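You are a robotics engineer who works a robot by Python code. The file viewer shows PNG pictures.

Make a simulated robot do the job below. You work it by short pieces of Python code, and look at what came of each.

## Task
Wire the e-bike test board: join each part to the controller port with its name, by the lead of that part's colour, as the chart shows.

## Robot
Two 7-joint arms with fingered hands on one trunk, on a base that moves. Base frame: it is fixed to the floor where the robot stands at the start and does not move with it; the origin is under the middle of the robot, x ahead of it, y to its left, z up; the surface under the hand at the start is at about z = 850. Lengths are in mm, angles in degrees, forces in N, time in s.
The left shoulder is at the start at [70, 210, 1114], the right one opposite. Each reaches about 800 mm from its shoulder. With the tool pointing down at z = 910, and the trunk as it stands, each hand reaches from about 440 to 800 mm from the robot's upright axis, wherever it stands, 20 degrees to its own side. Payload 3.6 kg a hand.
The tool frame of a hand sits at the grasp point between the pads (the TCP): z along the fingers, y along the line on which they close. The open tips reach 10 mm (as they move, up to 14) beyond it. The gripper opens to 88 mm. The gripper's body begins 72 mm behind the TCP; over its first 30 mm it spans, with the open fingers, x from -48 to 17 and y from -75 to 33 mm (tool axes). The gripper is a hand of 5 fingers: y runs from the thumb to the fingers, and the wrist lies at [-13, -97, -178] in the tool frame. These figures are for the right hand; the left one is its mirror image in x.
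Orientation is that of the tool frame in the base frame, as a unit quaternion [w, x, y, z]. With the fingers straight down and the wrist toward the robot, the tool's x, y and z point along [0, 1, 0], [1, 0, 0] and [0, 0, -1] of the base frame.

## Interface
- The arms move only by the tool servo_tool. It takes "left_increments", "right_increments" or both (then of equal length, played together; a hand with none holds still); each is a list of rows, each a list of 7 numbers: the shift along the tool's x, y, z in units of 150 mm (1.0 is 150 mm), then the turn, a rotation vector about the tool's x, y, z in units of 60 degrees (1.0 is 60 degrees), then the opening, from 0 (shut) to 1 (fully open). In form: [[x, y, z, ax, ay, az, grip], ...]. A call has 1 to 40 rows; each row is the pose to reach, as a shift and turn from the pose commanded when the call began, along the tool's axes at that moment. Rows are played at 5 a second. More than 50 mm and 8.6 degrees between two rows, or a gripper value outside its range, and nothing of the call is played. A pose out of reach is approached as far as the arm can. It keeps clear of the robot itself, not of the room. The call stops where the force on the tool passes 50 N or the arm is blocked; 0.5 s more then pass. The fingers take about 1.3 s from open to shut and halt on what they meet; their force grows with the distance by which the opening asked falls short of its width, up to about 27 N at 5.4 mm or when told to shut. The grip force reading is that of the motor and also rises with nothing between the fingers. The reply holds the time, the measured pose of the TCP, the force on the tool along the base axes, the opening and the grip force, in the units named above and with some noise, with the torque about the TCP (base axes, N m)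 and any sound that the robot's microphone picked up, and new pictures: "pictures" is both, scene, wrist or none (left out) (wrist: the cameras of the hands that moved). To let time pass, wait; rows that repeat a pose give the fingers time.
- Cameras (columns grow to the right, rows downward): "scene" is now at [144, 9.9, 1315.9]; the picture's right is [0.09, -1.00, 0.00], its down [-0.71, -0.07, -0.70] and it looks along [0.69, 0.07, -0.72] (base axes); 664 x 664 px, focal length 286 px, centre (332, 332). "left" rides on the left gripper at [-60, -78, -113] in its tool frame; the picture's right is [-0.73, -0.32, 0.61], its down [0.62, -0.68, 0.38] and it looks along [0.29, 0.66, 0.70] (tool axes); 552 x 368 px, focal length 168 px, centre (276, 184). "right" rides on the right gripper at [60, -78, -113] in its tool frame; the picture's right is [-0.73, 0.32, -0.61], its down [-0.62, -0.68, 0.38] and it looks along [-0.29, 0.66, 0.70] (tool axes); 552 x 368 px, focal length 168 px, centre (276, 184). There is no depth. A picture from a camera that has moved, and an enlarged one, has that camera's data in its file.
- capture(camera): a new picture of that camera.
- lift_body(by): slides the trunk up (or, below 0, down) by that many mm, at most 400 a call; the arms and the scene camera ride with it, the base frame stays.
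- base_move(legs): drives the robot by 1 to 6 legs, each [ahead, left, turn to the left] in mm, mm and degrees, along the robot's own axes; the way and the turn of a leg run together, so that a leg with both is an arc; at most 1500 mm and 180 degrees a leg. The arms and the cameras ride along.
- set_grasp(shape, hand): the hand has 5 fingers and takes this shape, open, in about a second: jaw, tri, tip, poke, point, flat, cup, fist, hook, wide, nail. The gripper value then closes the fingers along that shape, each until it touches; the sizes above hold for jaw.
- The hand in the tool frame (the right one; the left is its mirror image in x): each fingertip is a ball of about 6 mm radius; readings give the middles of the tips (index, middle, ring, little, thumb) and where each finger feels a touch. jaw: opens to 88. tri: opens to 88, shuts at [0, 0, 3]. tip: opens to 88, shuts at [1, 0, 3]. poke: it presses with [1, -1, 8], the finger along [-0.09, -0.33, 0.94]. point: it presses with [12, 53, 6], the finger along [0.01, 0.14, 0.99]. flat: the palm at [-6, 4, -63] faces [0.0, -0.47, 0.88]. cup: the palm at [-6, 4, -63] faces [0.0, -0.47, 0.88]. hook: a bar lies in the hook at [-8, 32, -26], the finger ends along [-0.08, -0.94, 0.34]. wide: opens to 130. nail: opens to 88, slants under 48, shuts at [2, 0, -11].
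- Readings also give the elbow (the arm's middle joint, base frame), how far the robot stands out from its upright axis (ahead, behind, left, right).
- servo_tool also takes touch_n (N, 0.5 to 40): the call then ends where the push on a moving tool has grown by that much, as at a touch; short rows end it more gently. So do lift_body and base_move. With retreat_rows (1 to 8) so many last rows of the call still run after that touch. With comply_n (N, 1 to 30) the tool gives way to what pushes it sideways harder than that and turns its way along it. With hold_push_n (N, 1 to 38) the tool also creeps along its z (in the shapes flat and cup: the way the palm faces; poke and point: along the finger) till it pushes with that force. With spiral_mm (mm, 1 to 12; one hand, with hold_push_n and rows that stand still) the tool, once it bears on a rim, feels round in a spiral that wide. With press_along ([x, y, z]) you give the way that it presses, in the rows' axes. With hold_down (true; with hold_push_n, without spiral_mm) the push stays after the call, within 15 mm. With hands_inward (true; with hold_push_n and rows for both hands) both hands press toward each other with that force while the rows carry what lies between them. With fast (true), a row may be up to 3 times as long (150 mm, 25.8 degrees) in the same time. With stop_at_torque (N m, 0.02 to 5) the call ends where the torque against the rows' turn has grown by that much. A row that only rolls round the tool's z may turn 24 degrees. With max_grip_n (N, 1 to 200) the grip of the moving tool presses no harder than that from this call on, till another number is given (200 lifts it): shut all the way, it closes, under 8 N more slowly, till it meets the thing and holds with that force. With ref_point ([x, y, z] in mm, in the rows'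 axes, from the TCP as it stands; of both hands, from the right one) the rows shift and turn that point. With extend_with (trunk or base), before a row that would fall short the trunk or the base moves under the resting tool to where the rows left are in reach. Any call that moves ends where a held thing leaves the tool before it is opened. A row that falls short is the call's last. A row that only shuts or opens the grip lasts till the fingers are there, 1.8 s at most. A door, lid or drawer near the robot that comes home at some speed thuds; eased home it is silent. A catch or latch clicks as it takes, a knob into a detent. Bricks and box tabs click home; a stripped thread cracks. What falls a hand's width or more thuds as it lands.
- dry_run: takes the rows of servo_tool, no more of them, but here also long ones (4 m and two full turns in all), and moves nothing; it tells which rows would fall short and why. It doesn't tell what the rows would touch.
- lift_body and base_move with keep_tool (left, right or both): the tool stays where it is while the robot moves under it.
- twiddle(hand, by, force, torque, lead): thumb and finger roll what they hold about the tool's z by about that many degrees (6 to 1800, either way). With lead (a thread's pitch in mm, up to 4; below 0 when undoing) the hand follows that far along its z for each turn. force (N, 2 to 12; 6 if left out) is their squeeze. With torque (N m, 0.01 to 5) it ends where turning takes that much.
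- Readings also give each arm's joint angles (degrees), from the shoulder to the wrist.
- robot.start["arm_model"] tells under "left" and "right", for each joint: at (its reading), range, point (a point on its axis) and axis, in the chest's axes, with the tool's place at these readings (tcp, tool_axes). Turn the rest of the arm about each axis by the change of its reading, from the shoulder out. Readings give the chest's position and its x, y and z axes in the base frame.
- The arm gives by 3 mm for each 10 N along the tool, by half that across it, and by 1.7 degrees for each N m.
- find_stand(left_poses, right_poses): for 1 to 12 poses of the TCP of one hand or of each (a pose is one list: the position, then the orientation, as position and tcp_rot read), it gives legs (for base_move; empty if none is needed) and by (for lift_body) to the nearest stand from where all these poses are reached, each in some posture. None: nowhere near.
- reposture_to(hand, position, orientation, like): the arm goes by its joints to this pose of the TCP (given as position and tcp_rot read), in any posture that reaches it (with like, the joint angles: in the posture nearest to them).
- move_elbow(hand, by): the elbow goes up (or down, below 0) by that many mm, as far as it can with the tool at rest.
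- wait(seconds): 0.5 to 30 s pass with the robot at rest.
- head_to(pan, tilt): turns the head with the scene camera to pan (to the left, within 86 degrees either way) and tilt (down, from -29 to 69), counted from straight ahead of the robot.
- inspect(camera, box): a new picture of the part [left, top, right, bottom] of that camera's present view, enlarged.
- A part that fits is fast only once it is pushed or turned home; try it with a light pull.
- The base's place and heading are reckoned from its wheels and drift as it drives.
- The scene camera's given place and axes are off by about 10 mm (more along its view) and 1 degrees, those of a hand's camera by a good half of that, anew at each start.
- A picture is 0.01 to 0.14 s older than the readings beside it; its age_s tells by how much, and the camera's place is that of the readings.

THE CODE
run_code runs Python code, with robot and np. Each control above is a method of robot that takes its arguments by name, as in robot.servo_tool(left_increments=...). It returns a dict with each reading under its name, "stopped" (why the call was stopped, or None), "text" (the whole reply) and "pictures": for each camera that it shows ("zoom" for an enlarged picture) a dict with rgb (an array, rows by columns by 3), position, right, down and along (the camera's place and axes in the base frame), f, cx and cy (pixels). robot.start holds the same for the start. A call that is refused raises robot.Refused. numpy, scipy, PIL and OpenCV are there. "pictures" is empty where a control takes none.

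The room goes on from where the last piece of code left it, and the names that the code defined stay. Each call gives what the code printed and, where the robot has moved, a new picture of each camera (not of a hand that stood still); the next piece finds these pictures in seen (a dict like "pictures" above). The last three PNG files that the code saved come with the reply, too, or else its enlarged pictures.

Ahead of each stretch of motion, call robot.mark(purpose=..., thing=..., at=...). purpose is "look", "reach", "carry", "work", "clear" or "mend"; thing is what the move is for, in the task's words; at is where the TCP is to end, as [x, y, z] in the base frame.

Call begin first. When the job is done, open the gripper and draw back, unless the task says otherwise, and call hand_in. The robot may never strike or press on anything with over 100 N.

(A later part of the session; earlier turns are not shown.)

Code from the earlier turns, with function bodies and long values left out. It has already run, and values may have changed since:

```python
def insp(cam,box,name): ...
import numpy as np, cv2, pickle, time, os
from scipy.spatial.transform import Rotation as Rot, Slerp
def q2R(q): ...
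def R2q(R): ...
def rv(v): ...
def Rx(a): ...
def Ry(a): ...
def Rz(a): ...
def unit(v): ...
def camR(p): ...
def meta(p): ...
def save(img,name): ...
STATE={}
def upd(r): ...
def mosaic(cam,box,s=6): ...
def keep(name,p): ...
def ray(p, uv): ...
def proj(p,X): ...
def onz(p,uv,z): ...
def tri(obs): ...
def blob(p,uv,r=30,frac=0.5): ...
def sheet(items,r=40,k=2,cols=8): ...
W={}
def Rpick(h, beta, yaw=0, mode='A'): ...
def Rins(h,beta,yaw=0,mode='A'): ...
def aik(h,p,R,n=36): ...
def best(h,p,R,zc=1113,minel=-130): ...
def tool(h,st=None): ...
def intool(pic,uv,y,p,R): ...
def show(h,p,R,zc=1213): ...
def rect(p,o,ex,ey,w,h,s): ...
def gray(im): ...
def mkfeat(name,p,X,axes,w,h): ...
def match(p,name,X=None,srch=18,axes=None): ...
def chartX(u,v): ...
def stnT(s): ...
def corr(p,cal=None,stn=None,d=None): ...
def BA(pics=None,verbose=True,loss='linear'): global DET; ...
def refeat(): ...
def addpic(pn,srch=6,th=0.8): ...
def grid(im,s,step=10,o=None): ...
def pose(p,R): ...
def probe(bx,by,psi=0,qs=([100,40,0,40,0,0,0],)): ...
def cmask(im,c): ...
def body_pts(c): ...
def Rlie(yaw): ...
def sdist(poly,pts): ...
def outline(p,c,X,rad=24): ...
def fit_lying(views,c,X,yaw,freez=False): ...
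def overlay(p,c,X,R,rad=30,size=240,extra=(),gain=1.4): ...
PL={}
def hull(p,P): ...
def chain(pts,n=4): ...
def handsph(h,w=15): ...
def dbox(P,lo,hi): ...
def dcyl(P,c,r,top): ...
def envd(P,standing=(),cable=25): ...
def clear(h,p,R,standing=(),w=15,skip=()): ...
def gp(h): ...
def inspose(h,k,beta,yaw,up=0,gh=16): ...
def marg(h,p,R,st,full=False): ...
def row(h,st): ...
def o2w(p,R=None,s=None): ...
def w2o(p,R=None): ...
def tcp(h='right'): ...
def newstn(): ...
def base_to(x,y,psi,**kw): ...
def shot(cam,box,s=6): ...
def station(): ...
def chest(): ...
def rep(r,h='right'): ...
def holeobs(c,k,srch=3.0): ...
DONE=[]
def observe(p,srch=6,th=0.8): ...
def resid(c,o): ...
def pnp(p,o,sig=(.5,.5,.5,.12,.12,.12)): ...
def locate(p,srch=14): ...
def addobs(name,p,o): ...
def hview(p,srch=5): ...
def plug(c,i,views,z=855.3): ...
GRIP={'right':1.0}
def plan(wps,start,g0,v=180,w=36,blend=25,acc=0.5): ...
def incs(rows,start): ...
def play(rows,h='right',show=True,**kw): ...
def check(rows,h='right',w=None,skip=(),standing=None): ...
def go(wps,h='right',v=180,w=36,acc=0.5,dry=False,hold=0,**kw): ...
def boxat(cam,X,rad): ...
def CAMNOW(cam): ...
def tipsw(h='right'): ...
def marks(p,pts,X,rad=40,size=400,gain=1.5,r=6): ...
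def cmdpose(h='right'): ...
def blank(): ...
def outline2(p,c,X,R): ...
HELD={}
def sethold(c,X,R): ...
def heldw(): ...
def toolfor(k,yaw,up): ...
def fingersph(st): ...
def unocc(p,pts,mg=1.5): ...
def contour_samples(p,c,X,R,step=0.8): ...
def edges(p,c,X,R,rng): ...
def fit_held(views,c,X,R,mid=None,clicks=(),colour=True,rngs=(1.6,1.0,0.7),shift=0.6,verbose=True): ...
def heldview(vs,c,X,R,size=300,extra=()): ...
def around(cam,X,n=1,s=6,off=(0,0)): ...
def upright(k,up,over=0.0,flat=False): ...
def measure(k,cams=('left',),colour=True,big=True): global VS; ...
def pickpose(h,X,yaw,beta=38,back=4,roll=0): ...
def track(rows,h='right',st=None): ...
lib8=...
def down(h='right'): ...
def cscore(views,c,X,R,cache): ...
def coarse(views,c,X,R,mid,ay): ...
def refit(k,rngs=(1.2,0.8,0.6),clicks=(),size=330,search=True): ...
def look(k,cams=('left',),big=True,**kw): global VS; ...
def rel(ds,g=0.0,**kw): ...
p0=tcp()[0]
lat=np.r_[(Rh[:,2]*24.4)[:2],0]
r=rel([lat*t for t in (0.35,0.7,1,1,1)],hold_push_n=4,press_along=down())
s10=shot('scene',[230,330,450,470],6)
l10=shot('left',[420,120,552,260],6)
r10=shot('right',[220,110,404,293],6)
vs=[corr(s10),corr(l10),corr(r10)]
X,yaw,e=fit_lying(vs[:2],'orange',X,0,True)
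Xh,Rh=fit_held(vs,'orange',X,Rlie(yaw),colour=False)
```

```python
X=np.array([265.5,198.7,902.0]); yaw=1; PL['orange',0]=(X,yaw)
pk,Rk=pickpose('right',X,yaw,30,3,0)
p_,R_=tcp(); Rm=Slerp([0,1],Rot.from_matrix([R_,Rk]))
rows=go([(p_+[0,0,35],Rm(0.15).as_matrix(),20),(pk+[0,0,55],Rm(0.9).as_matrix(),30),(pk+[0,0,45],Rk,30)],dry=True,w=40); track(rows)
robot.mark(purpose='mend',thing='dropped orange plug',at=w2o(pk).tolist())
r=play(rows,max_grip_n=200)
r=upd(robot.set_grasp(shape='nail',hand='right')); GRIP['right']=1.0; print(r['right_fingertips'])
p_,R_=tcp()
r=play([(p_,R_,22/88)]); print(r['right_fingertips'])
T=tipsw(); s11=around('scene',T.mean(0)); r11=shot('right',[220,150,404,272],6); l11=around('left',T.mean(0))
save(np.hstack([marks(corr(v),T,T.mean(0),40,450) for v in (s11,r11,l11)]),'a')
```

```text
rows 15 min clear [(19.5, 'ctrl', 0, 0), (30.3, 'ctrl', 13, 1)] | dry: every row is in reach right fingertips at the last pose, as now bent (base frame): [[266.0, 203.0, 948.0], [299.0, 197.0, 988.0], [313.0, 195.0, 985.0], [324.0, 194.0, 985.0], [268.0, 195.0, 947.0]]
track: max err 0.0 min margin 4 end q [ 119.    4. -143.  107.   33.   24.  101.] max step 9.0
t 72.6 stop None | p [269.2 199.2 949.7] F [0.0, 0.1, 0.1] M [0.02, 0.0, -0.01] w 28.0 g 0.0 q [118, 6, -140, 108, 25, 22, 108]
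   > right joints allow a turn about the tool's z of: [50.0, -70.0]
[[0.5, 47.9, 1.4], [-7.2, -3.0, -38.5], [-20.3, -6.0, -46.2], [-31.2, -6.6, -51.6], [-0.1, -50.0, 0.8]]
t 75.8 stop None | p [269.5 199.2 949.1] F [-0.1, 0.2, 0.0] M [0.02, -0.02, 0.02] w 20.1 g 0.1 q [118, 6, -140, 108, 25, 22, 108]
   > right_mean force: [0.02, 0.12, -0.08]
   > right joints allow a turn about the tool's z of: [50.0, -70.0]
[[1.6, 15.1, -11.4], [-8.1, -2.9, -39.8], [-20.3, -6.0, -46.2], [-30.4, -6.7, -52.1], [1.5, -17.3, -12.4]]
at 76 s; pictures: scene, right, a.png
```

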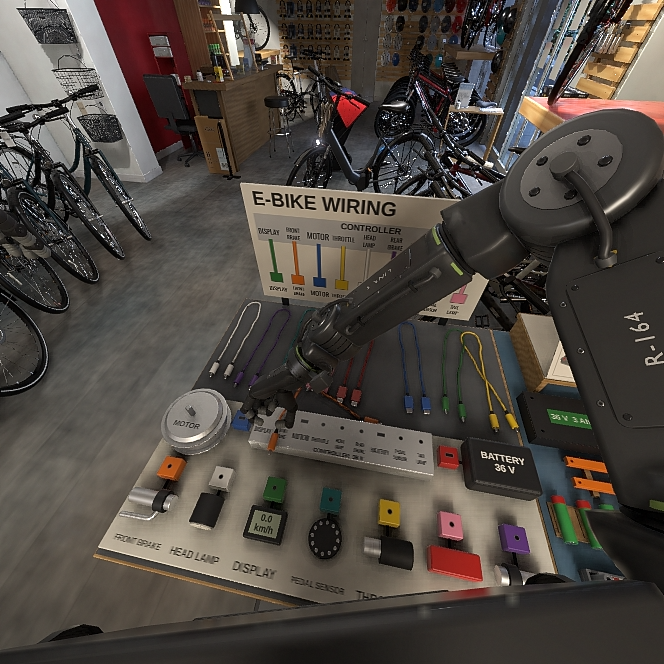

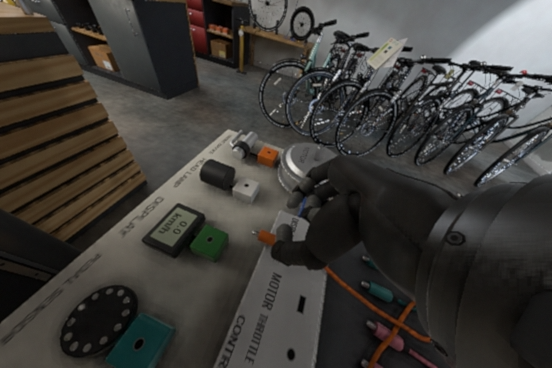

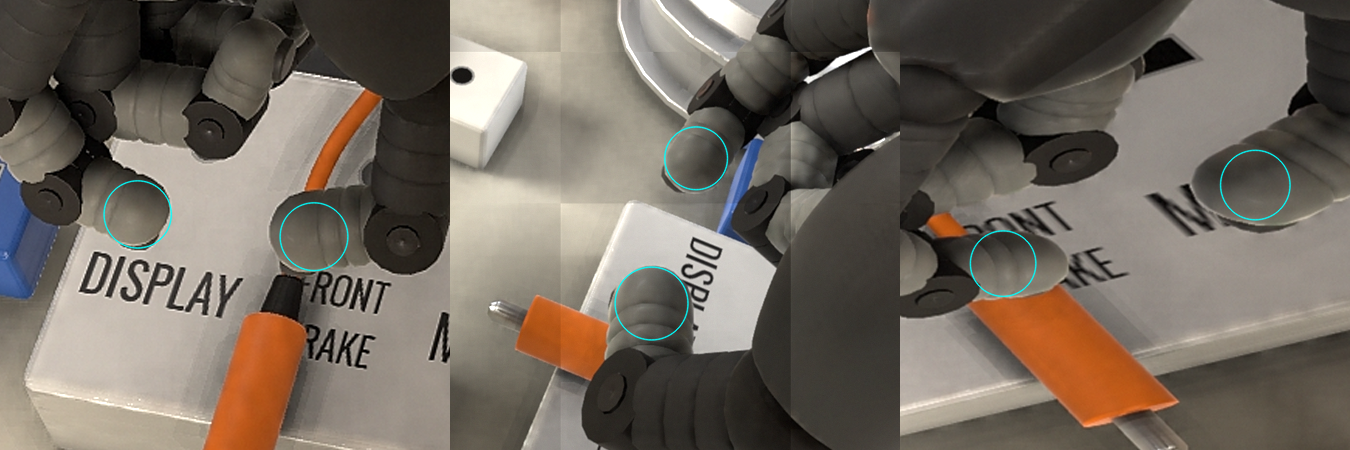

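```python
def camtool(h):
    c=CAMNOW(h); p,R=tcp(h); return R.T@(c['position']-p),R.T@camR(c)
CT={h:camtool(h) for h in ('left','right')}; print(CT['left'])
def viewsearch(targets,campos,box=(40,40,20),st=None,n=2500,h='left',seed=0,minz=935):
    st=st or station(); rng=np.random.default_rng(seed); out=[]; ct,cR=CT[h]; T=np.array(targets); S=handsph(h,88)
    q0=np.array(STATE[h+'_joint angles'])
    for i in range(n):
        c=np.array(campos)+rng.uniform(-1,1,3)*box; d=unit(T.mean(0)-c)
        px=np.array([rng.uniform(370,500),rng.uniform(60,310)]); v=unit([(px[0]-276)/168*(1 if h=='left' else -1),(px[1]-184)/168,1])
        Rc=rv(d*rng.uniform(-np.pi,np.pi))@rv(unit(np.cross(v,d))*np.arccos(v@d))
        cc=(T-c)@Rc; uv=cc[:,:2]/cc[:,2:]*168*[1 if h=='left' else -1,1]+[276,184]
        if (cc[:,2]<50).any() or (uv[:,0]<335).any() or (uv[:,0]>535).any() or (uv[:,1]<20).any() or (uv[:,1]>348).any(): continue
        R=Rc@cR.T; p=c-R@ct; P=p+S[:,:3]@R.T
        if ((P[:,2]-S[:,3]<minz)&(P[:,1]-S[:,3]<450)).any() or P[:,0].max()>620: continue
        Rb=Rz(st[2]); o=[t for t in aik(h,Rb.T@(p-[st[0],st[1],st[3]]),Rb.T@R,12) if t[2][2]+st[3]>1010 and t[0]>12]
        if o:
            t=min(o,key=lambda t:np.abs(t[1]-q0).max()-t[0]); out.append((np.abs(t[1]-q0).max()-t[0],t[0],p,R,t[1],c,uv,P[:,1].min()))
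    out.sort(key=lambda t:t[0]); return out
o=viewsearch([W['c_green'],W['c_orange'],W['c_white'],W['c_pink']],[430,440,1050])
for t in o[:6]: print(round(t[0]),round(t[1]),t[2].round(),t[3][:,2],t[4].round(),t[5].round(),t[6].round().tolist(),round(t[7]))
print(STATE['left_joint angles']); blank()
```

```text
(array([ -57.27,  -68.34, -109.4 ]), array([[-0.72,  0.63,  0.29],
       [-0.33, -0.68,  0.66],
       [ 0.61,  0.38,  0.7 ]]))
67 13 [465. 387. 970.] [-0.14 -0.91 -0.39] [ 58.  45. -61.  55. 143. -68. -16.] [ 410.  475. 1066.] [[418.0, 346.0], [425.0, 329.0], [439.0, 294.0], [450.0, 268.0]] 377
83 16 [474. 379. 975.] [-0.04 -0.51 -0.86] [ 74.  46. -80.  60. 142. -65. -58.] [ 391.  443. 1068.] [[511.0, 193.0], [501.0, 173.0], [482.0, 132.0], [467.0, 102.0]] 344
85 13 [492. 323. 961.] [-0.29 -0.74 -0.61] [ 71.  35. -79.  49. 143. -68. -28.] [ 445.  400. 1069.] [[474.0, 343.0], [473.0, 311.0], [471.0, 251.0], [469.0, 208.0]] 300
86 13 [469. 320. 980.] [-0.13 -0.61 -0.78] [ 71.  41. -77.  61. 146. -68. -58.] [ 396.  406. 1065.] [[488.0, 246.0], [474.0, 221.0], [447.0, 176.0], [430.0, 145.0]] 285
86 13 [467. 369. 965.] [-0.15 -0.7  -0.7 ] [ 70.  44. -80.  55. 151. -67. -48.] [ 397.  447. 1059.] [[484.0, 262.0], [480.0, 240.0], [472.0, 199.0], [466.0, 169.0]] 343
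86 14 [449. 397. 952.] [-0.24 -0.7  -0.67] [ 71.  48. -81.  57. 143. -67. -30.] [ 397.  462. 1066.] [[455.0, 258.0], [460.0, 241.0], [471.0, 206.0], [480.0, 176.0]] 377
[14.1, 119.7, 19.0, 124.1, 109.9, -69.8, 41.4]
at 76 s; pictures: a.png
```

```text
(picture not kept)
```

```python
def repost(h,p,R,q1,do=True,w=88):
    pc,Rc=chest(); q1,err,m,_=ARM[h].ik(Rc.T@(p-pc),Rc.T@R,q1,center=3,it=30); q0=np.array(STATE[h+'_joint angles']); o=[]
    for t in np.linspace(0,1,11):
        p_,R_,P_=ARM[h].fk(q0+(q1-q0)*t); c=clear(h,pc+Rc@p_,Rc@R_,DONE,w=w); o.append(((pc+Rc@p_).round().tolist(),round(c[0]),c[1]))
    print('q1',q1.round(),round(err,2),round(m),o[::2],min(x[1] for x in o))
    if do and min(x[1] for x in o)>15:
        po,Ro=w2o(p,R); r=upd(robot.reposture_to(hand=h,position=po.tolist(),orientation=R2q(Ro),like=q1.tolist())); rep(r,h); return r
t=o[5]
robot.mark(purpose='look',thing='pin and port from the side',at=w2o(t[2]).tolist())
r=repost('left',t[2],t[3],t[4])
l12=shot('left',[330,100,552,368],4); ob=hview(l12); addobs('l12',l12,ob)
save(cv2.resize(l12['rgb'],None,fx=0.7,fy=0.7,interpolation=cv2.INTER_AREA),'a')
```

```text
q1 [ 70.  48. -80.  57. 142. -67. -29.] 0.0 14 [([254.0, 417.0, 1237.0], 299, 'axle'), ([262.0, 486.0, 1207.0], 291, 'axle'), ([291.0, 519.0, 1142.0], 249, 'axle'), ([341.0, 504.0, 1065.0], 174, 'motor'), ([398.0, 455.0, 998.0], 104, 'motor'), ([449.0, 397.0, 952.0], 74, 'motor')] 74
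t 79.3 stop None | p [448.4 396.8 952.4] F [0.0, -0.7, 0.2] M [-0.04, 0.01, 0.0] w 87.7 g 0.0 q [66, 48, -73, 59, 137, -68, -26]
left n 11 res 0.05 0.1 d [ 0.91  1.91 -0.89  0.13  0.07 -0.07]
at 79 s; pictures: scene, left, a.png
```

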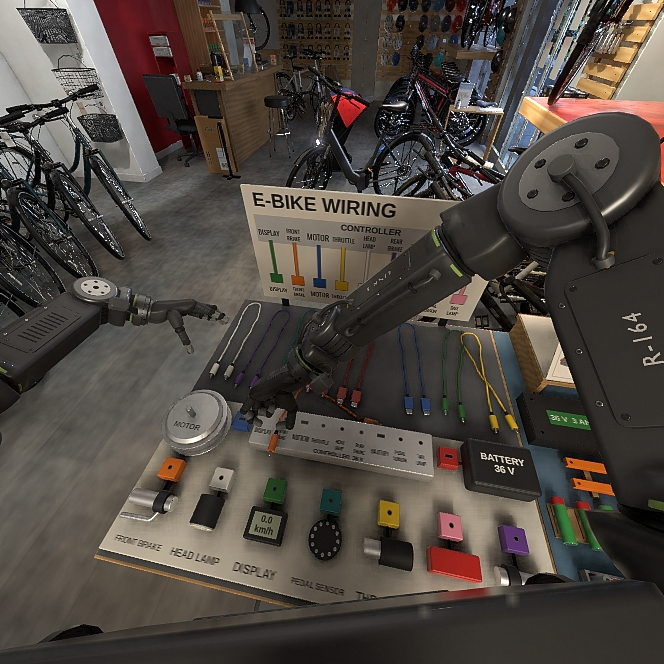

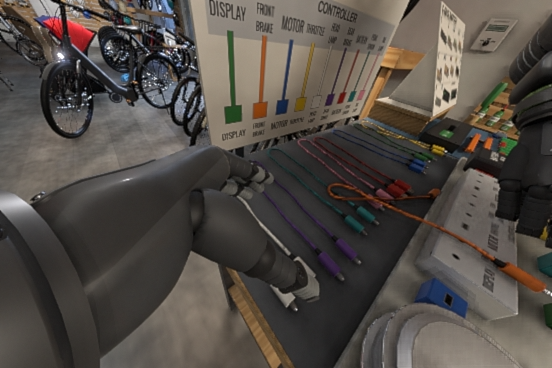

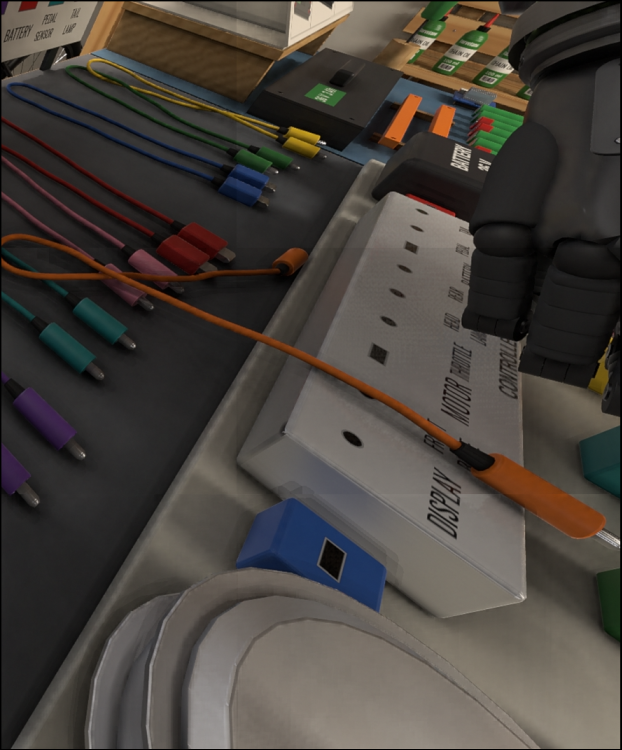

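```python
robot.mark(purpose='mend',thing='dropped orange plug',at=w2o(pk).tolist())
r=upd(robot.set_grasp(shape='tip',hand='right')); GRIP['right']=1.0
X=np.array([265.5,198.7,902.3]); yaw=1
pk,Rk=pickpose('right',X+[0,0,1.5],yaw,33,3.5,1)
rows=go([(pk+[0,0,22],Rk,30),(pk+[0,0,9],Rk,23,25)],v=50,dry=True); r=play(rows); print(r['right_fingertips'],tipsw(),tcp()[0]-pk)
def align(c,X,yaw,views=()):
    """plug on its surface and the tips, both as the right camera sees them"""
    global RV
    RV=shot('right',[225,175,317+30,236+30],6); v=corr(RV)
    X2,yaw2,e=fit_lying([v],c,X,yaw); T=tipsw(); t=(T-X2)@Rlie(yaw2); print('plug',X2,round(yaw2,1),round(e,2),'tips(up,side,fwd)',t.round(1).tolist(),'mid',t.mean(0))
    save(np.hstack([marks(v,T,T.mean(0),35,300),overlay(v,c,X2,Rlie(yaw2),size=300)]),'a'); return X2,yaw2,t.mean(0)
X2,yaw2,m=align('orange',X,yaw)
```

```text
rows 10 min clear [(11.5, 'ctrl', 0, 9), (12.4, 'ctrl', 0, 8)] | dry: every row is in reach right fingertips at the last pose, as now bent (base frame): [[268.0, 248.0, 913.0], [297.0, 198.0, 944.0], [313.0, 196.0, 943.0], [324.0, 195.0, 941.0], [269.0, 151.0, 915.0]]
t 82.7 stop None | p [270.6 199.8 916.1] F [0.5, 0.0, 0.1] M [-0.01, -0.02, 0.02] w 23.6 g 0.0 q [108, 10, -136, 103, 4, 22, 123]
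   > right joints allow a turn about the tool's z of: [40.0, -70.0]
[[1.1, 17.1, 3.3], [-7.0, -3.3, -40.0], [-20.9, -5.1, -47.3], [-30.6, -6.6, -51.9], [0.2, -18.1, 2.5]] [[267.6  216.85 913.59]
 [269.39 181.69 914.45]] [-0.33  0.12 10.6 ]
plug [264.81 196.82 902.3 ] 0.1 0.26 tips(up,side,fwd) [[11.3, 20.0, -2.8], [12.1, -15.1, -4.6]] mid [11.72  2.45 -3.7 ]
at 83 s; pictures: scene, right, a.png
```

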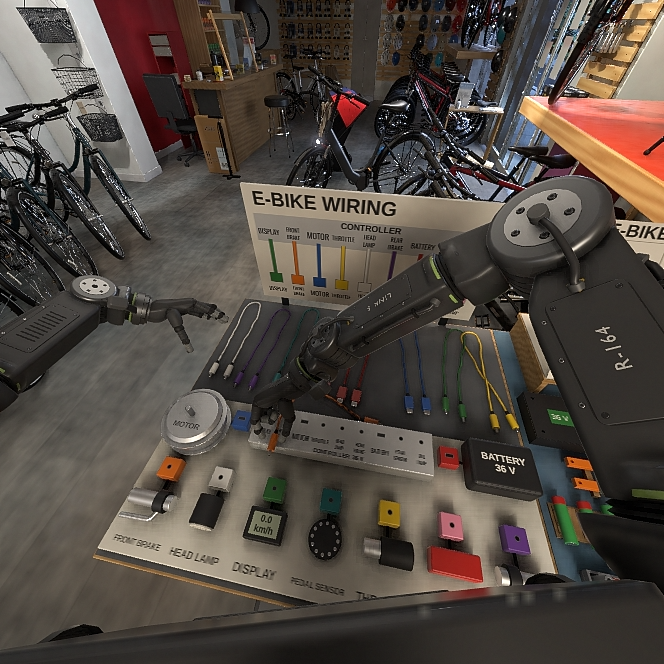

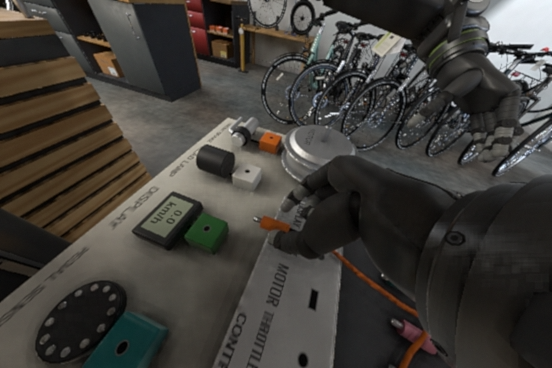

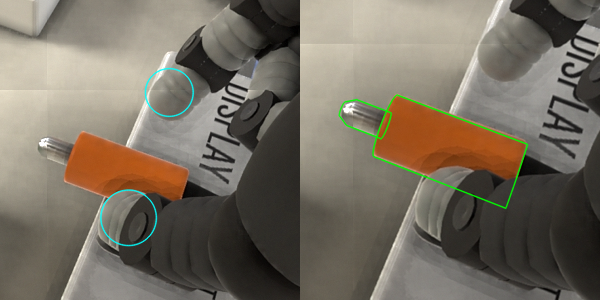

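```python
T=tipsw(); tgt=np.array([257.6,197.7,901.3]); p_,R_=tcp(); d=tgt-T.mean(0)
r=go([(p_+[d[0],d[1],-3],R_,20),(p_+d,R_,20)],v=20,touch_n=3); print(tipsw())
X2,yaw2,m=align('orange',np.array([265.5,198.7,901.6]),yaw)
l13=around('left',X,2); o=hview(l13); T=tipsw(); save(marks(corr(l13),T,T.mean(0),35,300),'b')
```

```text
t 84.6 stop None | p [259.6 197.7 903. ] F [-0.2, -0.8, 1.4] M [-0.02, 0.0, 0.03] w 19.0 g 0.0 q [104, 10, -135, 104, -1, 19, 126]
   > right_touch: [[-4.7, 15.8, 4.9], -, -, -, [-5.3, -16.8, 6.3]]
   > right joints allow a turn about the tool's z of: [40.0, -70.0]
[[256.83 213.78 900.23]
 [258.42 180.7  900.01]]
plug [265.34 196.5  901.6 ] -1.2 0.29 tips(up,side,fwd) [[-1.4, 17.1, 8.9], [-1.6, -15.9, 6.6]] mid [-1.48  0.58  7.73]
left n 3 res 0.08 0.12 d [ 0.65  1.32 -0.54  0.24 -0.02 -0.09]
at 85 s; pictures: scene, right, a.png, b.png
```

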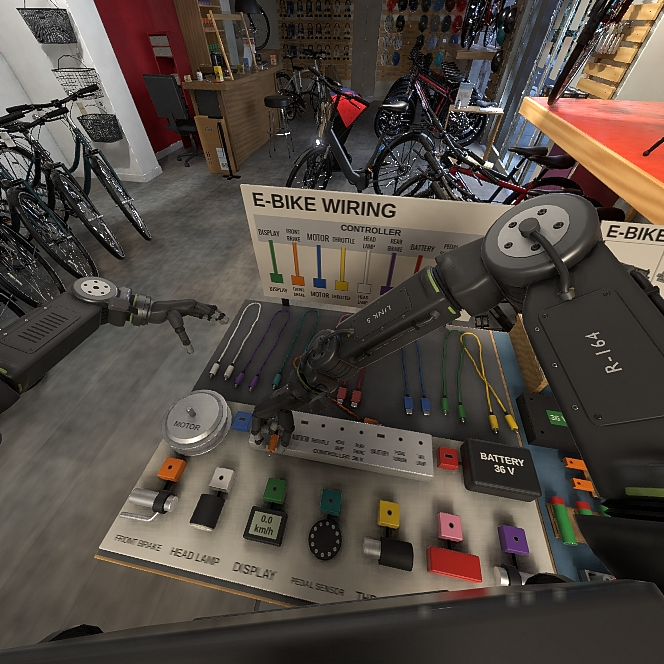

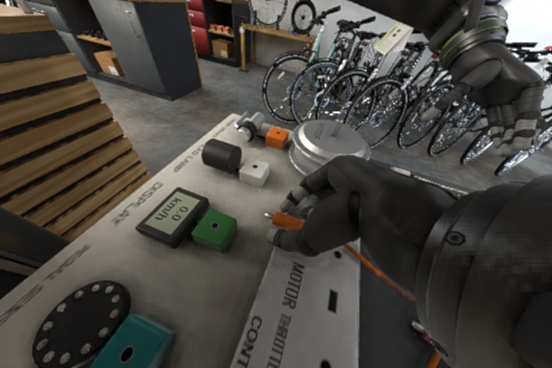

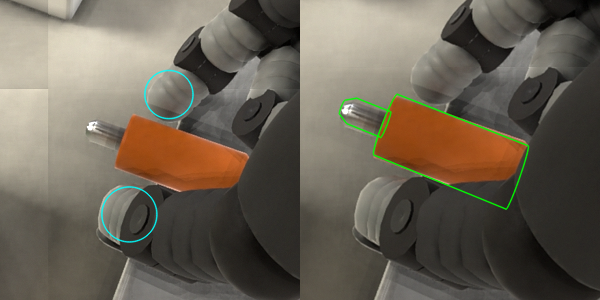

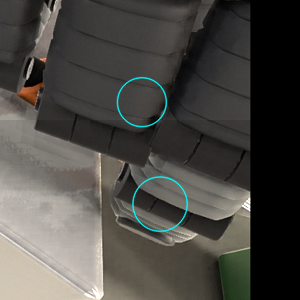

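```python
p_,R_=tcp(); p1=p_+[0.3,-0.5,0.7]
r=play([(p1,R_,0.0)],max_grip_n=8); print(r['right_fingertips'],tipsw())
p_,R_=tcp(); X3=np.array([265.4,tipsw().mean(0)[1],901.6]); sethold('orange',X3,Rlie(0))
r=go([(p_+[0,0,14],R_,0)],v=60,acc=0.3); print(r['right_fingertips'])
Xh,Rh=look(None,cams=('scene',),big=True)
```

```text
t 85.5 stop None | p [260.5 197.6 902.9] F [-0.9, -0.1, 1.2] M [-0.03, -0.02, -0.01] w 5.6 g 3.3 q [104, 10, -135, 104, -1, 19, 126]
   > right_touch: [[0.3, 5.2, 2.5], -, -, -, [0.2, -9.4, 3.1]]
   > right joints allow a turn about the tool's z of: [40.0, -70.0]
[[1.3, 8.3, 3.7], [-6.4, -3.2, -40.4], [-20.7, -6.6, -46.6], [-30.6, -6.6, -51.9], [1.7, -11.8, 2.8]] [[257.26 205.78 900.33]
 [257.75 185.71 901.68]]
held: centre [-4.83 -1.9  -1.5 ] axis [0.84 0.02 0.54] pitch 32.6 skew 1.0 pinch in plug [-0.59  0.    7.89] wide [-0.    1.   -0.03]
t 86.5 stop None | p [261.7 196.7 915.5] F [-0.1, 0.4, -1.1] M [0.03, -0.01, 0.0] w 9.0 g 3.6 q [107, 10, -135, 105, 0, 20, 127]
   > right_touch: [[-0.1, 5.5, 1.4], -, -, -, [2.2, -5.9, 1.8]]
   > right joints allow a turn about the tool's z of: [50.0, -70.0]
[[0.6, 9.2, 3.1], [-7.0, -2.9, -44.6], [-20.8, -5.7, -50.7], [-30.1, -5.3, -55.4], [1.0, -12.0, 1.7]]
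right n 3 res 0.04 0.04 d [-0.47  0.87 -0.57 -0.02  0.04 -0.04]
scene n 6 res 0.02 0.04 d [-0.29 -0.13 -0.06 -0.01  0.12 -0.06]
coarse [-8.31  0.22  2.35  2.23 -1.59]
fit pts [('r', 0, 8), ('r', 1, 22), ('s', 0, 24), ('s', 1, 22)] shift [-0.05  0.1  -0.  ] sd [0.13 0.31 0.57 0.52 1.42]
held: centre [-3.38  0.72 -5.  ] axis [ 0.83 -0.01  0.56] pitch 34.1 skew -0.4 pinch in plug [-3.76 -2.12  7.62] wide [ 0.01  1.   -0.01]
at 87 s; pictures: scene, right, a.png
```

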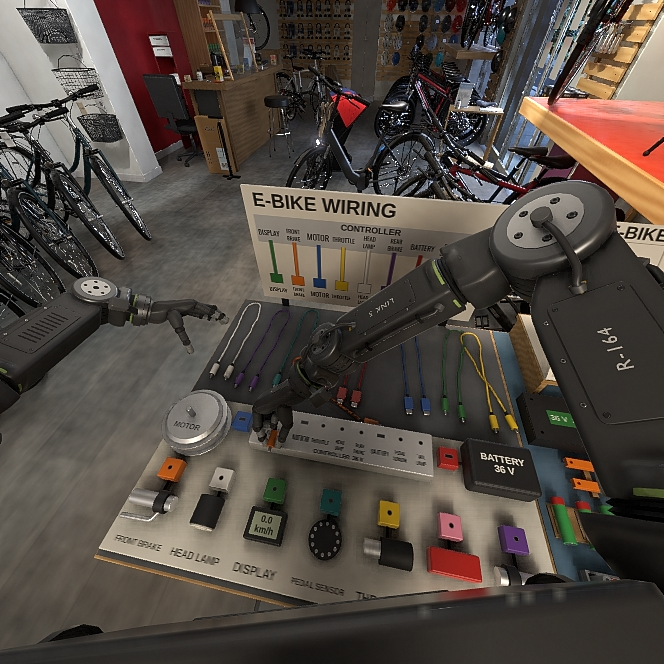

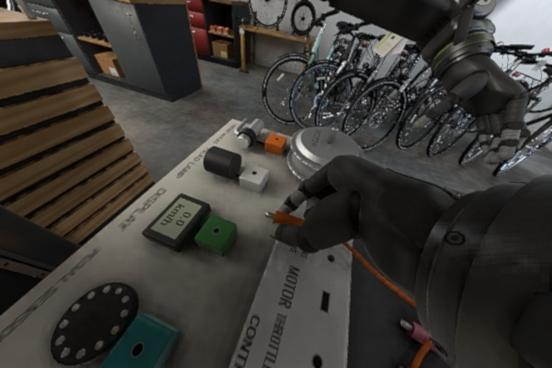

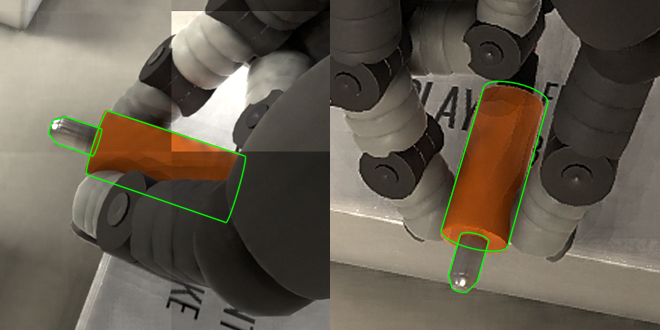

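```python
def sst(t): t=np.clip(t,0,1); return t*t*(3-2*t)
def carry_wps(k,yaw,up,via=None,hi=25,n=14,g=0):
    X0,R0=heldw(); a=R0[:,2]; y0=np.degrees(np.arctan2(-a[1],-a[0])); Rf=Rz(yaw)@Ry(-90)@Rlie(0); Xf=W[k]+[0,0,up+23.6]
    Rn=lambda s,u:Rz(y0+(yaw-y0)*s)@Ry(-90*u)@Rlie(0); E=Rot.from_matrix(Rn(0,0).T@R0).as_rotvec()
    top=max(X0[2]+15,Xf[2]+hi); ctrl=np.array([X0,np.r_[X0[:2],top]]+([np.array(v,float) for v in via] if via else [])+[np.r_[Xf[:2],top],Xf])
    from scipy.interpolate import BSpline
    m=len(ctrl); dg=min(3,m-1) if not via else 2; B=BSpline(np.r_[[0]*dg,np.linspace(0,1,m-dg+1),[1]*dg],ctrl,dg); out=[]
    for t in np.linspace(0,1,n+1)[1:]:
        f=lambda a,b:np.clip((t-a)/(b-a),0,1)
        R=Rn(f(0.05,0.8),f(0.15,0.95))@rv(E*(1-t)); Rt=R@HELD['R'].T; out.append((B(t)-Rt@HELD['X'],Rt,g))
    return out
wps=carry_wps('c_orange',85,5,hi=22)
rows=plan(wps,tcp(),0,v=200,w=62,acc=0.4); check(rows); track(rows)
print([round(float((p+R@(HELD['X']+23.6*HELD['R'][:,2]))[2]),0) for p,R,g in rows])
robot.mark(purpose='carry',thing='orange lead to the FRONT BRAKE port',at=w2o(rows[-1][0]).tolist())
r=play(rows,fast=True); print(r['right_fingertips'],tcp()[0]-rows[-1][0])
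if not r['stopped']: Xh,Rh=look('c_orange',size=400)
else: blank()
```

```text
rows 13 min clear [(15.3, 'ctrl', 13, 12), (16.3, 'ctrl', 0, 0)] | dry: every row is in reach right fingertips at the last pose, as now bent (base frame): [[306.0, 196.0, 918.0], [314.0, 160.0, 951.0], [317.0, 162.0, 966.0], [318.0, 163.0, 976.0], [327.0, 193.0, 918.0]]
track: max err 0.0 min margin 13 end q [  75.   35. -101.  105.  -41.   37.   31.] max step 14.0
[921.0, 926.0, 929.0, 929.0, 928.0, 926.0, 924.0, 921.0, 918.0, 914.0, 909.0, 904.0, 901.0]
t 90.8 stop None | p [315.5 194.2 920.2] F [-0.7, 0.3, -0.2] M [0.0, 0.02, -0.01] w 2.2 g 3.9 q [72, 36, -97, 106, -47, 38, 36]
   > right joints allow a turn about the tool's z of: [180.0, -160.0]
[[2.4, 2.6, 3.3], [-7.4, -2.2, -45.8], [-20.4, -4.9, -52.2], [-30.0, -6.0, -57.4], [1.2, -5.5, 1.8]] [-0.99  2.48  1.37]
few features ['c_blue']
left n 3 res 0.11 0.16 d [ 0.81  1.4  -0.72  0.22  0.07 -0.08]
coarse [46.07 23.18 -1.    1.31 -1.34]
fit pts [('r', 1, 4), ('l', 0, 23)] shift [-0.01  0.   -0.01] sd [0.34 0.88 0.35 1.7  0.93]
held: centre [-9.5   4.49  4.05] axis [ 0.88 -0.46 -0.13] pitch -8.5 skew -27.6 pinch in plug [-0.18  0.01 12.85] wide [ 0.45  0.89 -0.11]
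tip-hole [ 5.67 -1.45 14.5 ] lean xy deg [ 23.09 -40.07] wide [-0.92 -0.25 -0.31]
at 91 s; pictures: scene, right, a.png
```

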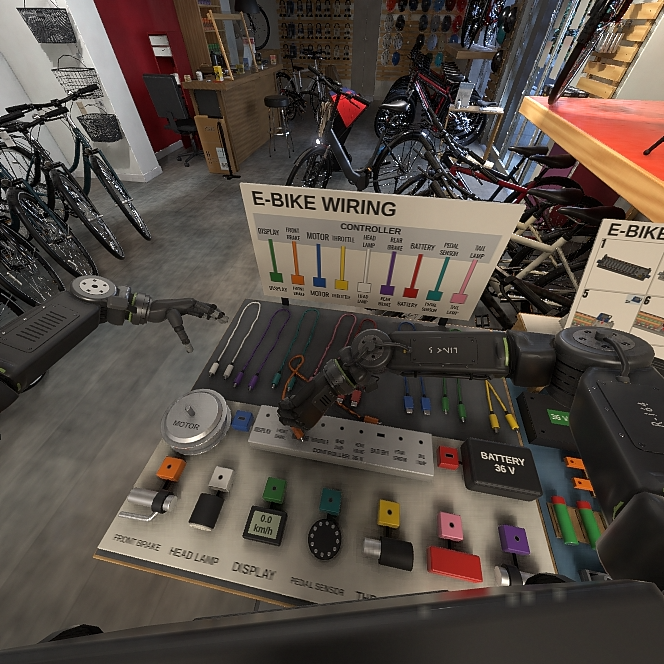

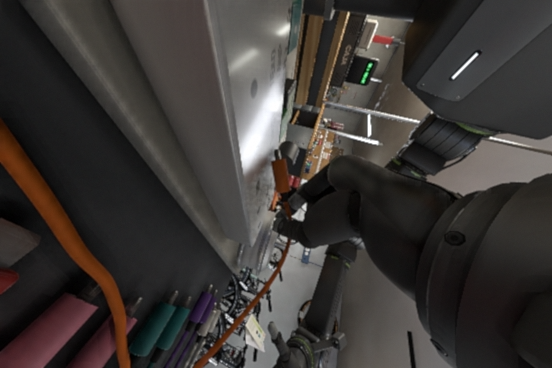

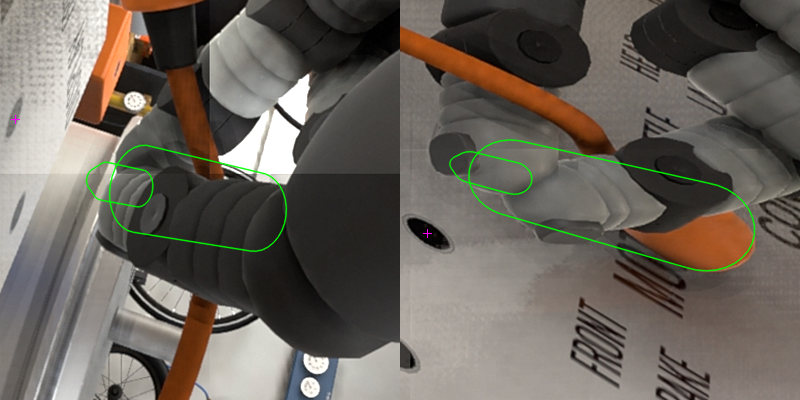

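```python
s14=around('scene',[280,165,900]); o=hview(s14); r14=shot('right',[230,120,330,260],6); l14=around('left',[280,165,900],2); o=hview(l14)
vs=[corr(s14),corr(r14),corr(l14)]
save(np.hstack([marks(v,[],np.array([280,165,903.]),55,400) for v in vs]),'a')
```

```text
scene n 8 res 0.03 0.07 d [-0.21 -0.01 -0.03 -0.02  0.14 -0.05]
left n 5 res 0.08 0.11 d [ 0.89  1.89 -0.61  0.19  0.09 -0.05]
at 91 s; pictures: a.png
```

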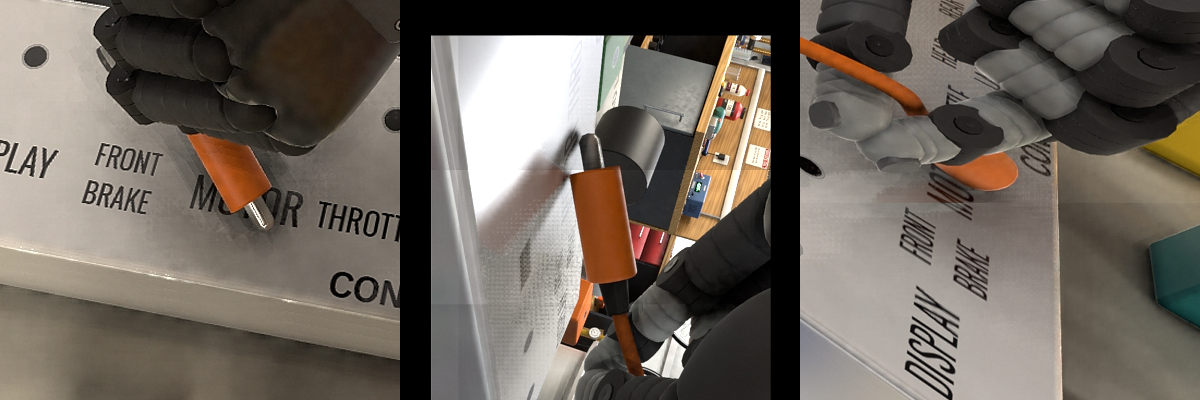

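```python
p_,R_=tcp(); X=np.array([291,160,902.]); yaw=30
pk,Rk=pickpose('right',X,yaw,0,0,0); Rm=Slerp([0,1],Rot.from_matrix([R_,Rk]))
wps=[(p_,R_,25),(p_+[0,-38,8],R_,35),(pk+[10,-10,75],Rm(0.5).as_matrix(),45),(pk+[0,0,60],Rk,45)]
rows=go(wps,dry=True,w=40); track(rows)
robot.mark(purpose='mend',thing='dropped orange plug',at=w2o(pk).tolist())
r=play(rows,max_grip_n=200)
r=upd(robot.set_grasp(shape='tri',hand='right')); GRIP['right']=1.0; print(r['right_fingertips'])
s14=around('scene',[280,165,900]); o=hview(s14); r14=shot('right',[140,130,324,313],4); o=hview(r14)
vs=[corr(s14),corr(r14)]
X,yaw,e=fit_lying(vs,'orange',np.r_[X[:2],901.6],yaw); print(X,yaw,e)
save(np.hstack([overlay(v,'orange',X,Rlie(yaw),size=400,rad=60) for v in vs]),'a')
```

```text
rows 15 min clear [(16.6, 'ctrl', 13, 0), (16.7, 'ctrl', 13, 1)] | dry: every row is in reach right fingertips at the last pose, as now bent (base frame): [[287.0, 162.0, 962.0], [298.0, 162.0, 1011.0], [311.0, 166.0, 1018.0], [320.0, 170.0, 1022.0], [293.0, 154.0, 963.0]]
track: max err 0.0 min margin 19 end q [ 117.   19. -128.  117.  -44.   23.  133.] max step 13.0
t 95.0 stop None | p [292.1 159.7 964.7] F [-0.5, 0.4, -1.2] M [-0.05, 0.0, 0.03] w 43.3 g 0.0 q [118, 18, -130, 117, -40, 21, 129]
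   > right joints allow a turn about the tool's z of: [70.0, -110.0]
[[6.4, 49.7, 1.9], [-8.1, 43.9, 4.2], [-21.0, -5.9, -47.4], [-30.2, -6.8, -51.8], [0.0, -50.4, 0.8]]
scene n 7 res 0.04 0.05 d [-0.16 -0.04  0.01 -0.02  0.14 -0.04]
right n 12 res 0.05 0.08 d [-0.52  2.21 -0.24  0.04 -0.06 -0.12]
[273.58 132.98 901.6 ] 22.87098540084067 0.41445677872391207
at 96 s; pictures: scene, right, a.png
```

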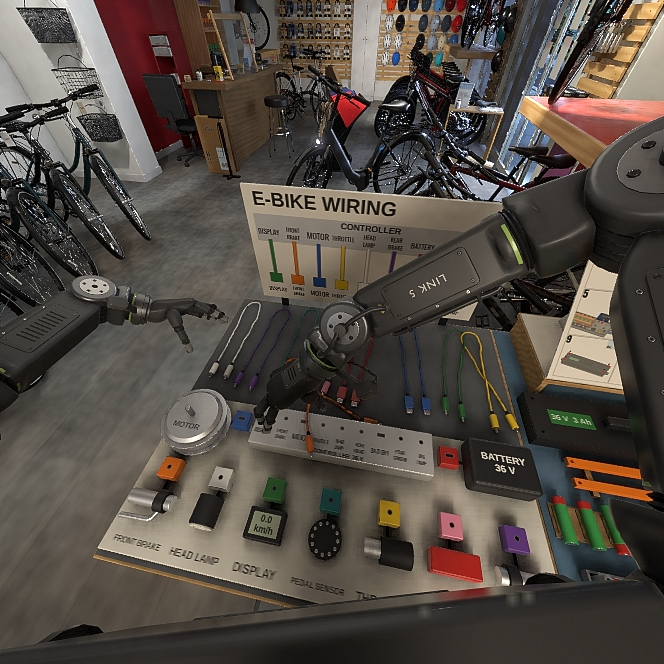

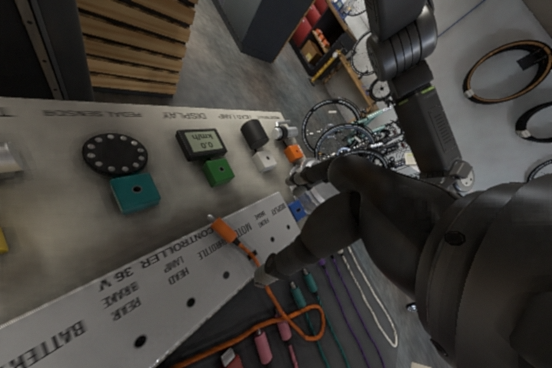

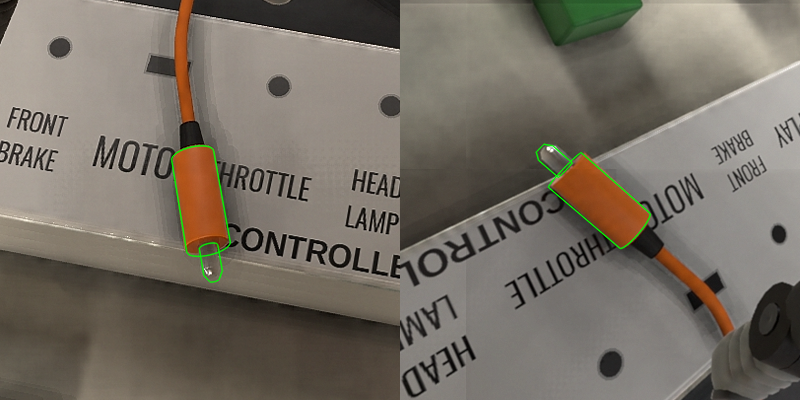

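```python
def tips3(h='right'):
    p,R=tcp(h); t=np.array(STATE[h+'_fingertips']); return p+t[[0,1,4]]@R.T
GP=np.array([-0.5,-0.5,2.5])
pk,Rk=pickpose('right',X+[0,0,2],yaw,0,0,2)
rows=go([(pk+[0,0,32],Rk,34),(pk+[0,0,12],Rk,24,28)],v=70,dry=True); r=play(rows); print(r['right_fingertips'],tcp()[0]-pk)
def align(c,X,yaw):
    global RV
    RV=shot('right',[225,175,317+30,236+30],6); v=corr(RV)
    X2,yaw2,e=fit_lying([v],c,X,yaw); T=tips3(); t=(T-X2)@Rlie(yaw2); mid=(t[:2].mean(0)+t[2])/2; print('plug',X2,round(yaw2,1),round(e,2),'tips(up,side,fwd)',t.round(1).tolist(),'mid',mid)
    sv=around('scene',T.mean(0)); save(np.hstack([marks(v,T,T.mean(0),35,330),marks(corr(sv),T,T.mean(0),40,330)]),'a'); return X2,yaw2,mid
X2,yaw2,m=align('orange',X,yaw)
```

```text
rows 10 min clear [(13.8, 'ctrl', 0, 9), (14.8, 'ctrl', 0, 8)] | dry: every row is in reach right fingertips at the last pose, as now bent (base frame): [[246.0, 176.0, 914.0], [260.0, 180.0, 912.0], [292.0, 138.0, 965.0], [301.0, 141.0, 970.0], [291.0, 88.0, 919.0]]
t 98.4 stop None | p [272.6 134.  917.4] F [0.3, 0.3, 0.1] M [-0.03, -0.01, -0.04] w 22.4 g 0.1 q [122, 11, -143, 125, -41, 2, 135]
   > right joints allow a turn about the tool's z of: [10.0, -180.0]
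[[7.6, 16.8, 3.3], [-7.3, 17.5, 2.5], [-20.4, -6.2, -45.5], [-30.2, -6.8, -51.8], [-0.3, -18.0, 1.3]] [-0.3   0.72 11.32]
plug [276.83 132.48 901.6 ] 18.4 0.46 tips(up,side,fwd) [[11.9, 18.8, 12.4], [12.8, 20.8, -2.3], [15.1, -15.1, 1.8]] mid [13.72  2.33  3.4 ]
at 98 s; pictures: scene, right, a.png
```

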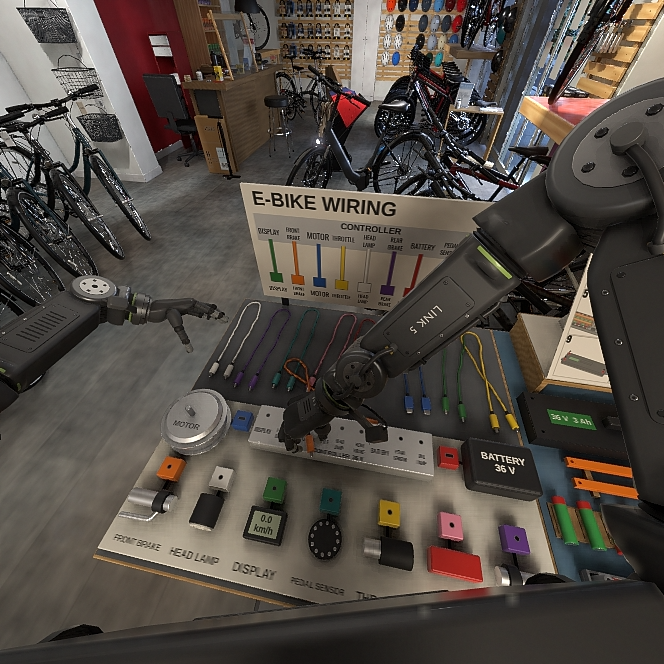

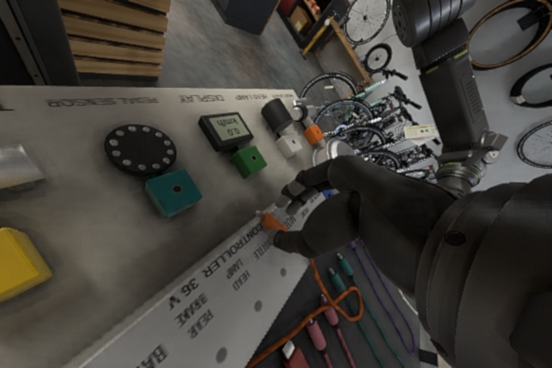

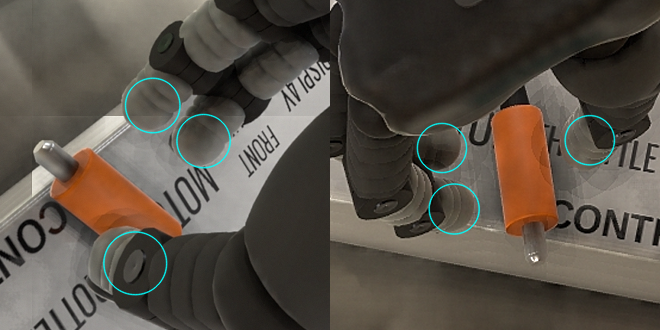

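```python
lib8=lib8.replace("S=chain([[1,g,2.7,6],[2,g+7,-5,6.5],[4,g*0.6+17,-26,7],[9,22,-62,11]])","S=chain([[7.5,g,3,6],[8,g+7,-5,6.5],[9,g*0.6+17,-26,7],[9,22,-62,11]])").replace("[[-8,-3,-39,6],[-8,3,-26,6.5],[-8,22,-27,7],[-6,22,-60,9]]","[[-7.4,g,2.7,6],[-7.4,g+7,-5,6.5],[-7,g*0.6+17,-26,7],[-6,22,-60,9]]").replace("GP=np.array([0.7,-0.9,2.5])","GP=np.array([0,-0.4,2.2])")
open('lib8t.py','w').write(lib8); exec(lib8)
def fingersph(st):
    p,R=o2w(*tool('right',st)); t=np.array(st['right_fingertips']); S=[]
    for a in (t[:2] if st['right_shape']=='tri' else t[:1]): S+=chain([np.r_[a,6.5],np.r_[a+[0.5,7,-9],7],np.r_[a+[1,11,-26],7]],5)
    b=t[4]; S+=chain([np.r_[b,7],np.r_[b+[0,-10,-12],8],np.r_[b+[1,-14,-36],10]],5); S=np.array(S)
    return p+S[:,:3]@R.T,S[:,3]
def tipsw(h='right'):
    T=tips3(h); return np.array([T[:2].mean(0),T[2]]) if STATE[h+'_shape']=='tri' else T[[0,2]]
for y in (200,130,35,-60,-190):
    print(y,[(yw,[marg('right',*pickpose('right',np.array([234,y,895.]),yw,b,0,0),station()) for b in (0,38)]) for yw in (-20,0,20,40)])
for b in (30,35,40,45):
    print(b,[(z,round(clear('right',*pickpose('right',np.array([234,130,z]),0,b,0,0),w=20)[0],1)) for z in (890,895,899)])
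blank()
```

```text
200 [(-20, [15, 26]), (0, [18, 38]), (20, [24, 26]), (40, [32, 19])]
130 [(-20, [3, 17]), (0, [7, 28]), (20, [13, 29]), (40, [20, 21])]
35 [(-20, [-1, 10]), (0, [-1, 19]), (20, [2, 28]), (40, [8, 20])]
-60 [(-20, [-1, 10]), (0, [-1, 17]), (20, [-1, 19]), (40, [3, 13])]
-190 [(-20, [-1, 19]), (0, [0, 23]), (20, [4, 16]), (40, [7, 9])]
30 [(890, 3.2), (895, 8.2), (899, 12.2)]
35 [(890, -1.1), (895, 3.9), (899, 7.9)]
40 [(890, -5.5), (895, -0.5), (899, 3.5)]
45 [(890, -9.9), (895, -4.9), (899, -0.9)]
at 98 s; pictures: a.png
```

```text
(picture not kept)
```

```python
p_,R_=tcp(); T=tipsw(); Rl=Rlie(yaw); d=(np.r_[X[:2],0]-np.r_[T.mean(0)[:2]+[-0.5,2.0],0])
r=go([(p_+d+[0,0,-5],R_,21),(p_+d+[0,0,-16],R_,21)],v=20,touch_n=3); print(tips3())
p_,R_=tcp(); r=play([(p_,R_,0.0)],max_grip_n=8,hold_push_n=3,press_along=down()); print(r['right_fingertips'],tips3())
p_,R_=tcp(); sethold('orange',np.r_[tipsw().mean(0)[:2],901.6],Rlie(yaw))
Rt=Rlie(8)@HELD['R'].T; pt=np.array([235,133,900.5])-Rt@HELD['X']
robot.mark(purpose='carry',thing='orange plug out over the controller edge, to grip it anew',at=w2o(pt).tolist())
r=go([(p_+[-3,0,4],R_,0),(pt+[5,0,5],Rt,0),(pt,Rt,0)],v=60); print(r['right_fingertips'])
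Xh,Rh=look(None,cams=('scene',),big=True)
```

```text
t 100.3 stop stopped in row 7 (right hand): the force on the tool changed by as much as was asked; the commanded pose now lies on the row's line, as far along as the tool got | p [272.7 132.5 906.9] F [-0.7, -0.7, 0.3] M [0.05, -0.05, 0.0] w 22.0 g 0.1 q [120, 10, -144, 124, -41, 1, 134]
   > right joints allow a turn about the tool's z of: [0.0, -190.0]
   > stopped in row 7 (right hand): the force on the tool changed by as much as was asked; the commanded pose now lies on the row's line, as far along as the tool got
[[259.64 145.14 903.33]
 [272.44 150.57 903.41]
 [279.88 115.92 903.78]]
t 102.0 stop None | p [272.6 132.7 906.4] F [0.5, 0.1, 3.3] M [0.03, 0.0, -0.05] w 9.1 g 8.4 q [120, 10, -144, 124, -41, 1, 134]
   > right_touch: [[7.1, 9.7, 6.4], [-7.7, 5.9, 2.7], -, -, [0.5, -6.8, 2.9]]
   > right joints allow a turn about the tool's z of: [0.0, -190.0]
[[7.0, 9.4, 2.2], [-7.6, 10.8, 3.0], [-20.7, -6.6, -51.3], [-29.7, -6.2, -56.8], [0.2, -11.0, 2.3]] [[262.51 138.59 903.86]
 [275.42 145.57 903.1 ]
 [276.75 122.48 904.45]]
held: centre [-0.04 -0.37  4.81] axis [ 1.    0.   -0.01] pitch -0.3 skew 0.1 pinch in plug [ 2.56 -0.35  3.65] wide [-0.    1.   -0.03]
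t 104.2 stop None | p [235.5 132.4 904. ] F [-0.7, -1.2, 0.1] M [0.01, -0.01, 0.02] w 9.0 g 8.4 q [126, 0, -146, 134, -15, -20, 129]
   > right_touch: [[7.7, 7.1, 3.1], [-7.4, 5.8, 3.4], -, -, [-0.3, -7.0, 3.2]]
   > right joints allow a turn about the tool's z of: [80.0, -180.0]
[[7.0, 9.4, 2.2], [-7.6, 10.8, 3.0], [-20.9, -5.3, -53.9], [-30.6, -5.6, -57.5], [0.2, -11.0, 2.3]]
right n 2 res 0.01 0.01 d [ 0.6   0.05 -0.32 -0.05 -0.08 -0.16]
scene n 4 res 0.02 0.03 d [-0.13 -0.09 -0.03 -0.02  0.15 -0.06]
coarse [42.89  4.23 -0.34  0.84  0.27]
fit pts [('r', 0, 11), ('s', 0, 14), ('s', 1, 4)] shift [-0.02  0.12  0.  ] sd [0.54 0.35 0.68 1.23 1.24]
held: centre [ 2.03 -0.42  3.06] axis [ 0.75 -0.02 -0.66] pitch -41.5 skew -1.1 pinch in plug [-0.42 -0.36  1.72] wide [-0.01  1.   -0.04]
at 104 s; pictures: scene, right, a.png
```

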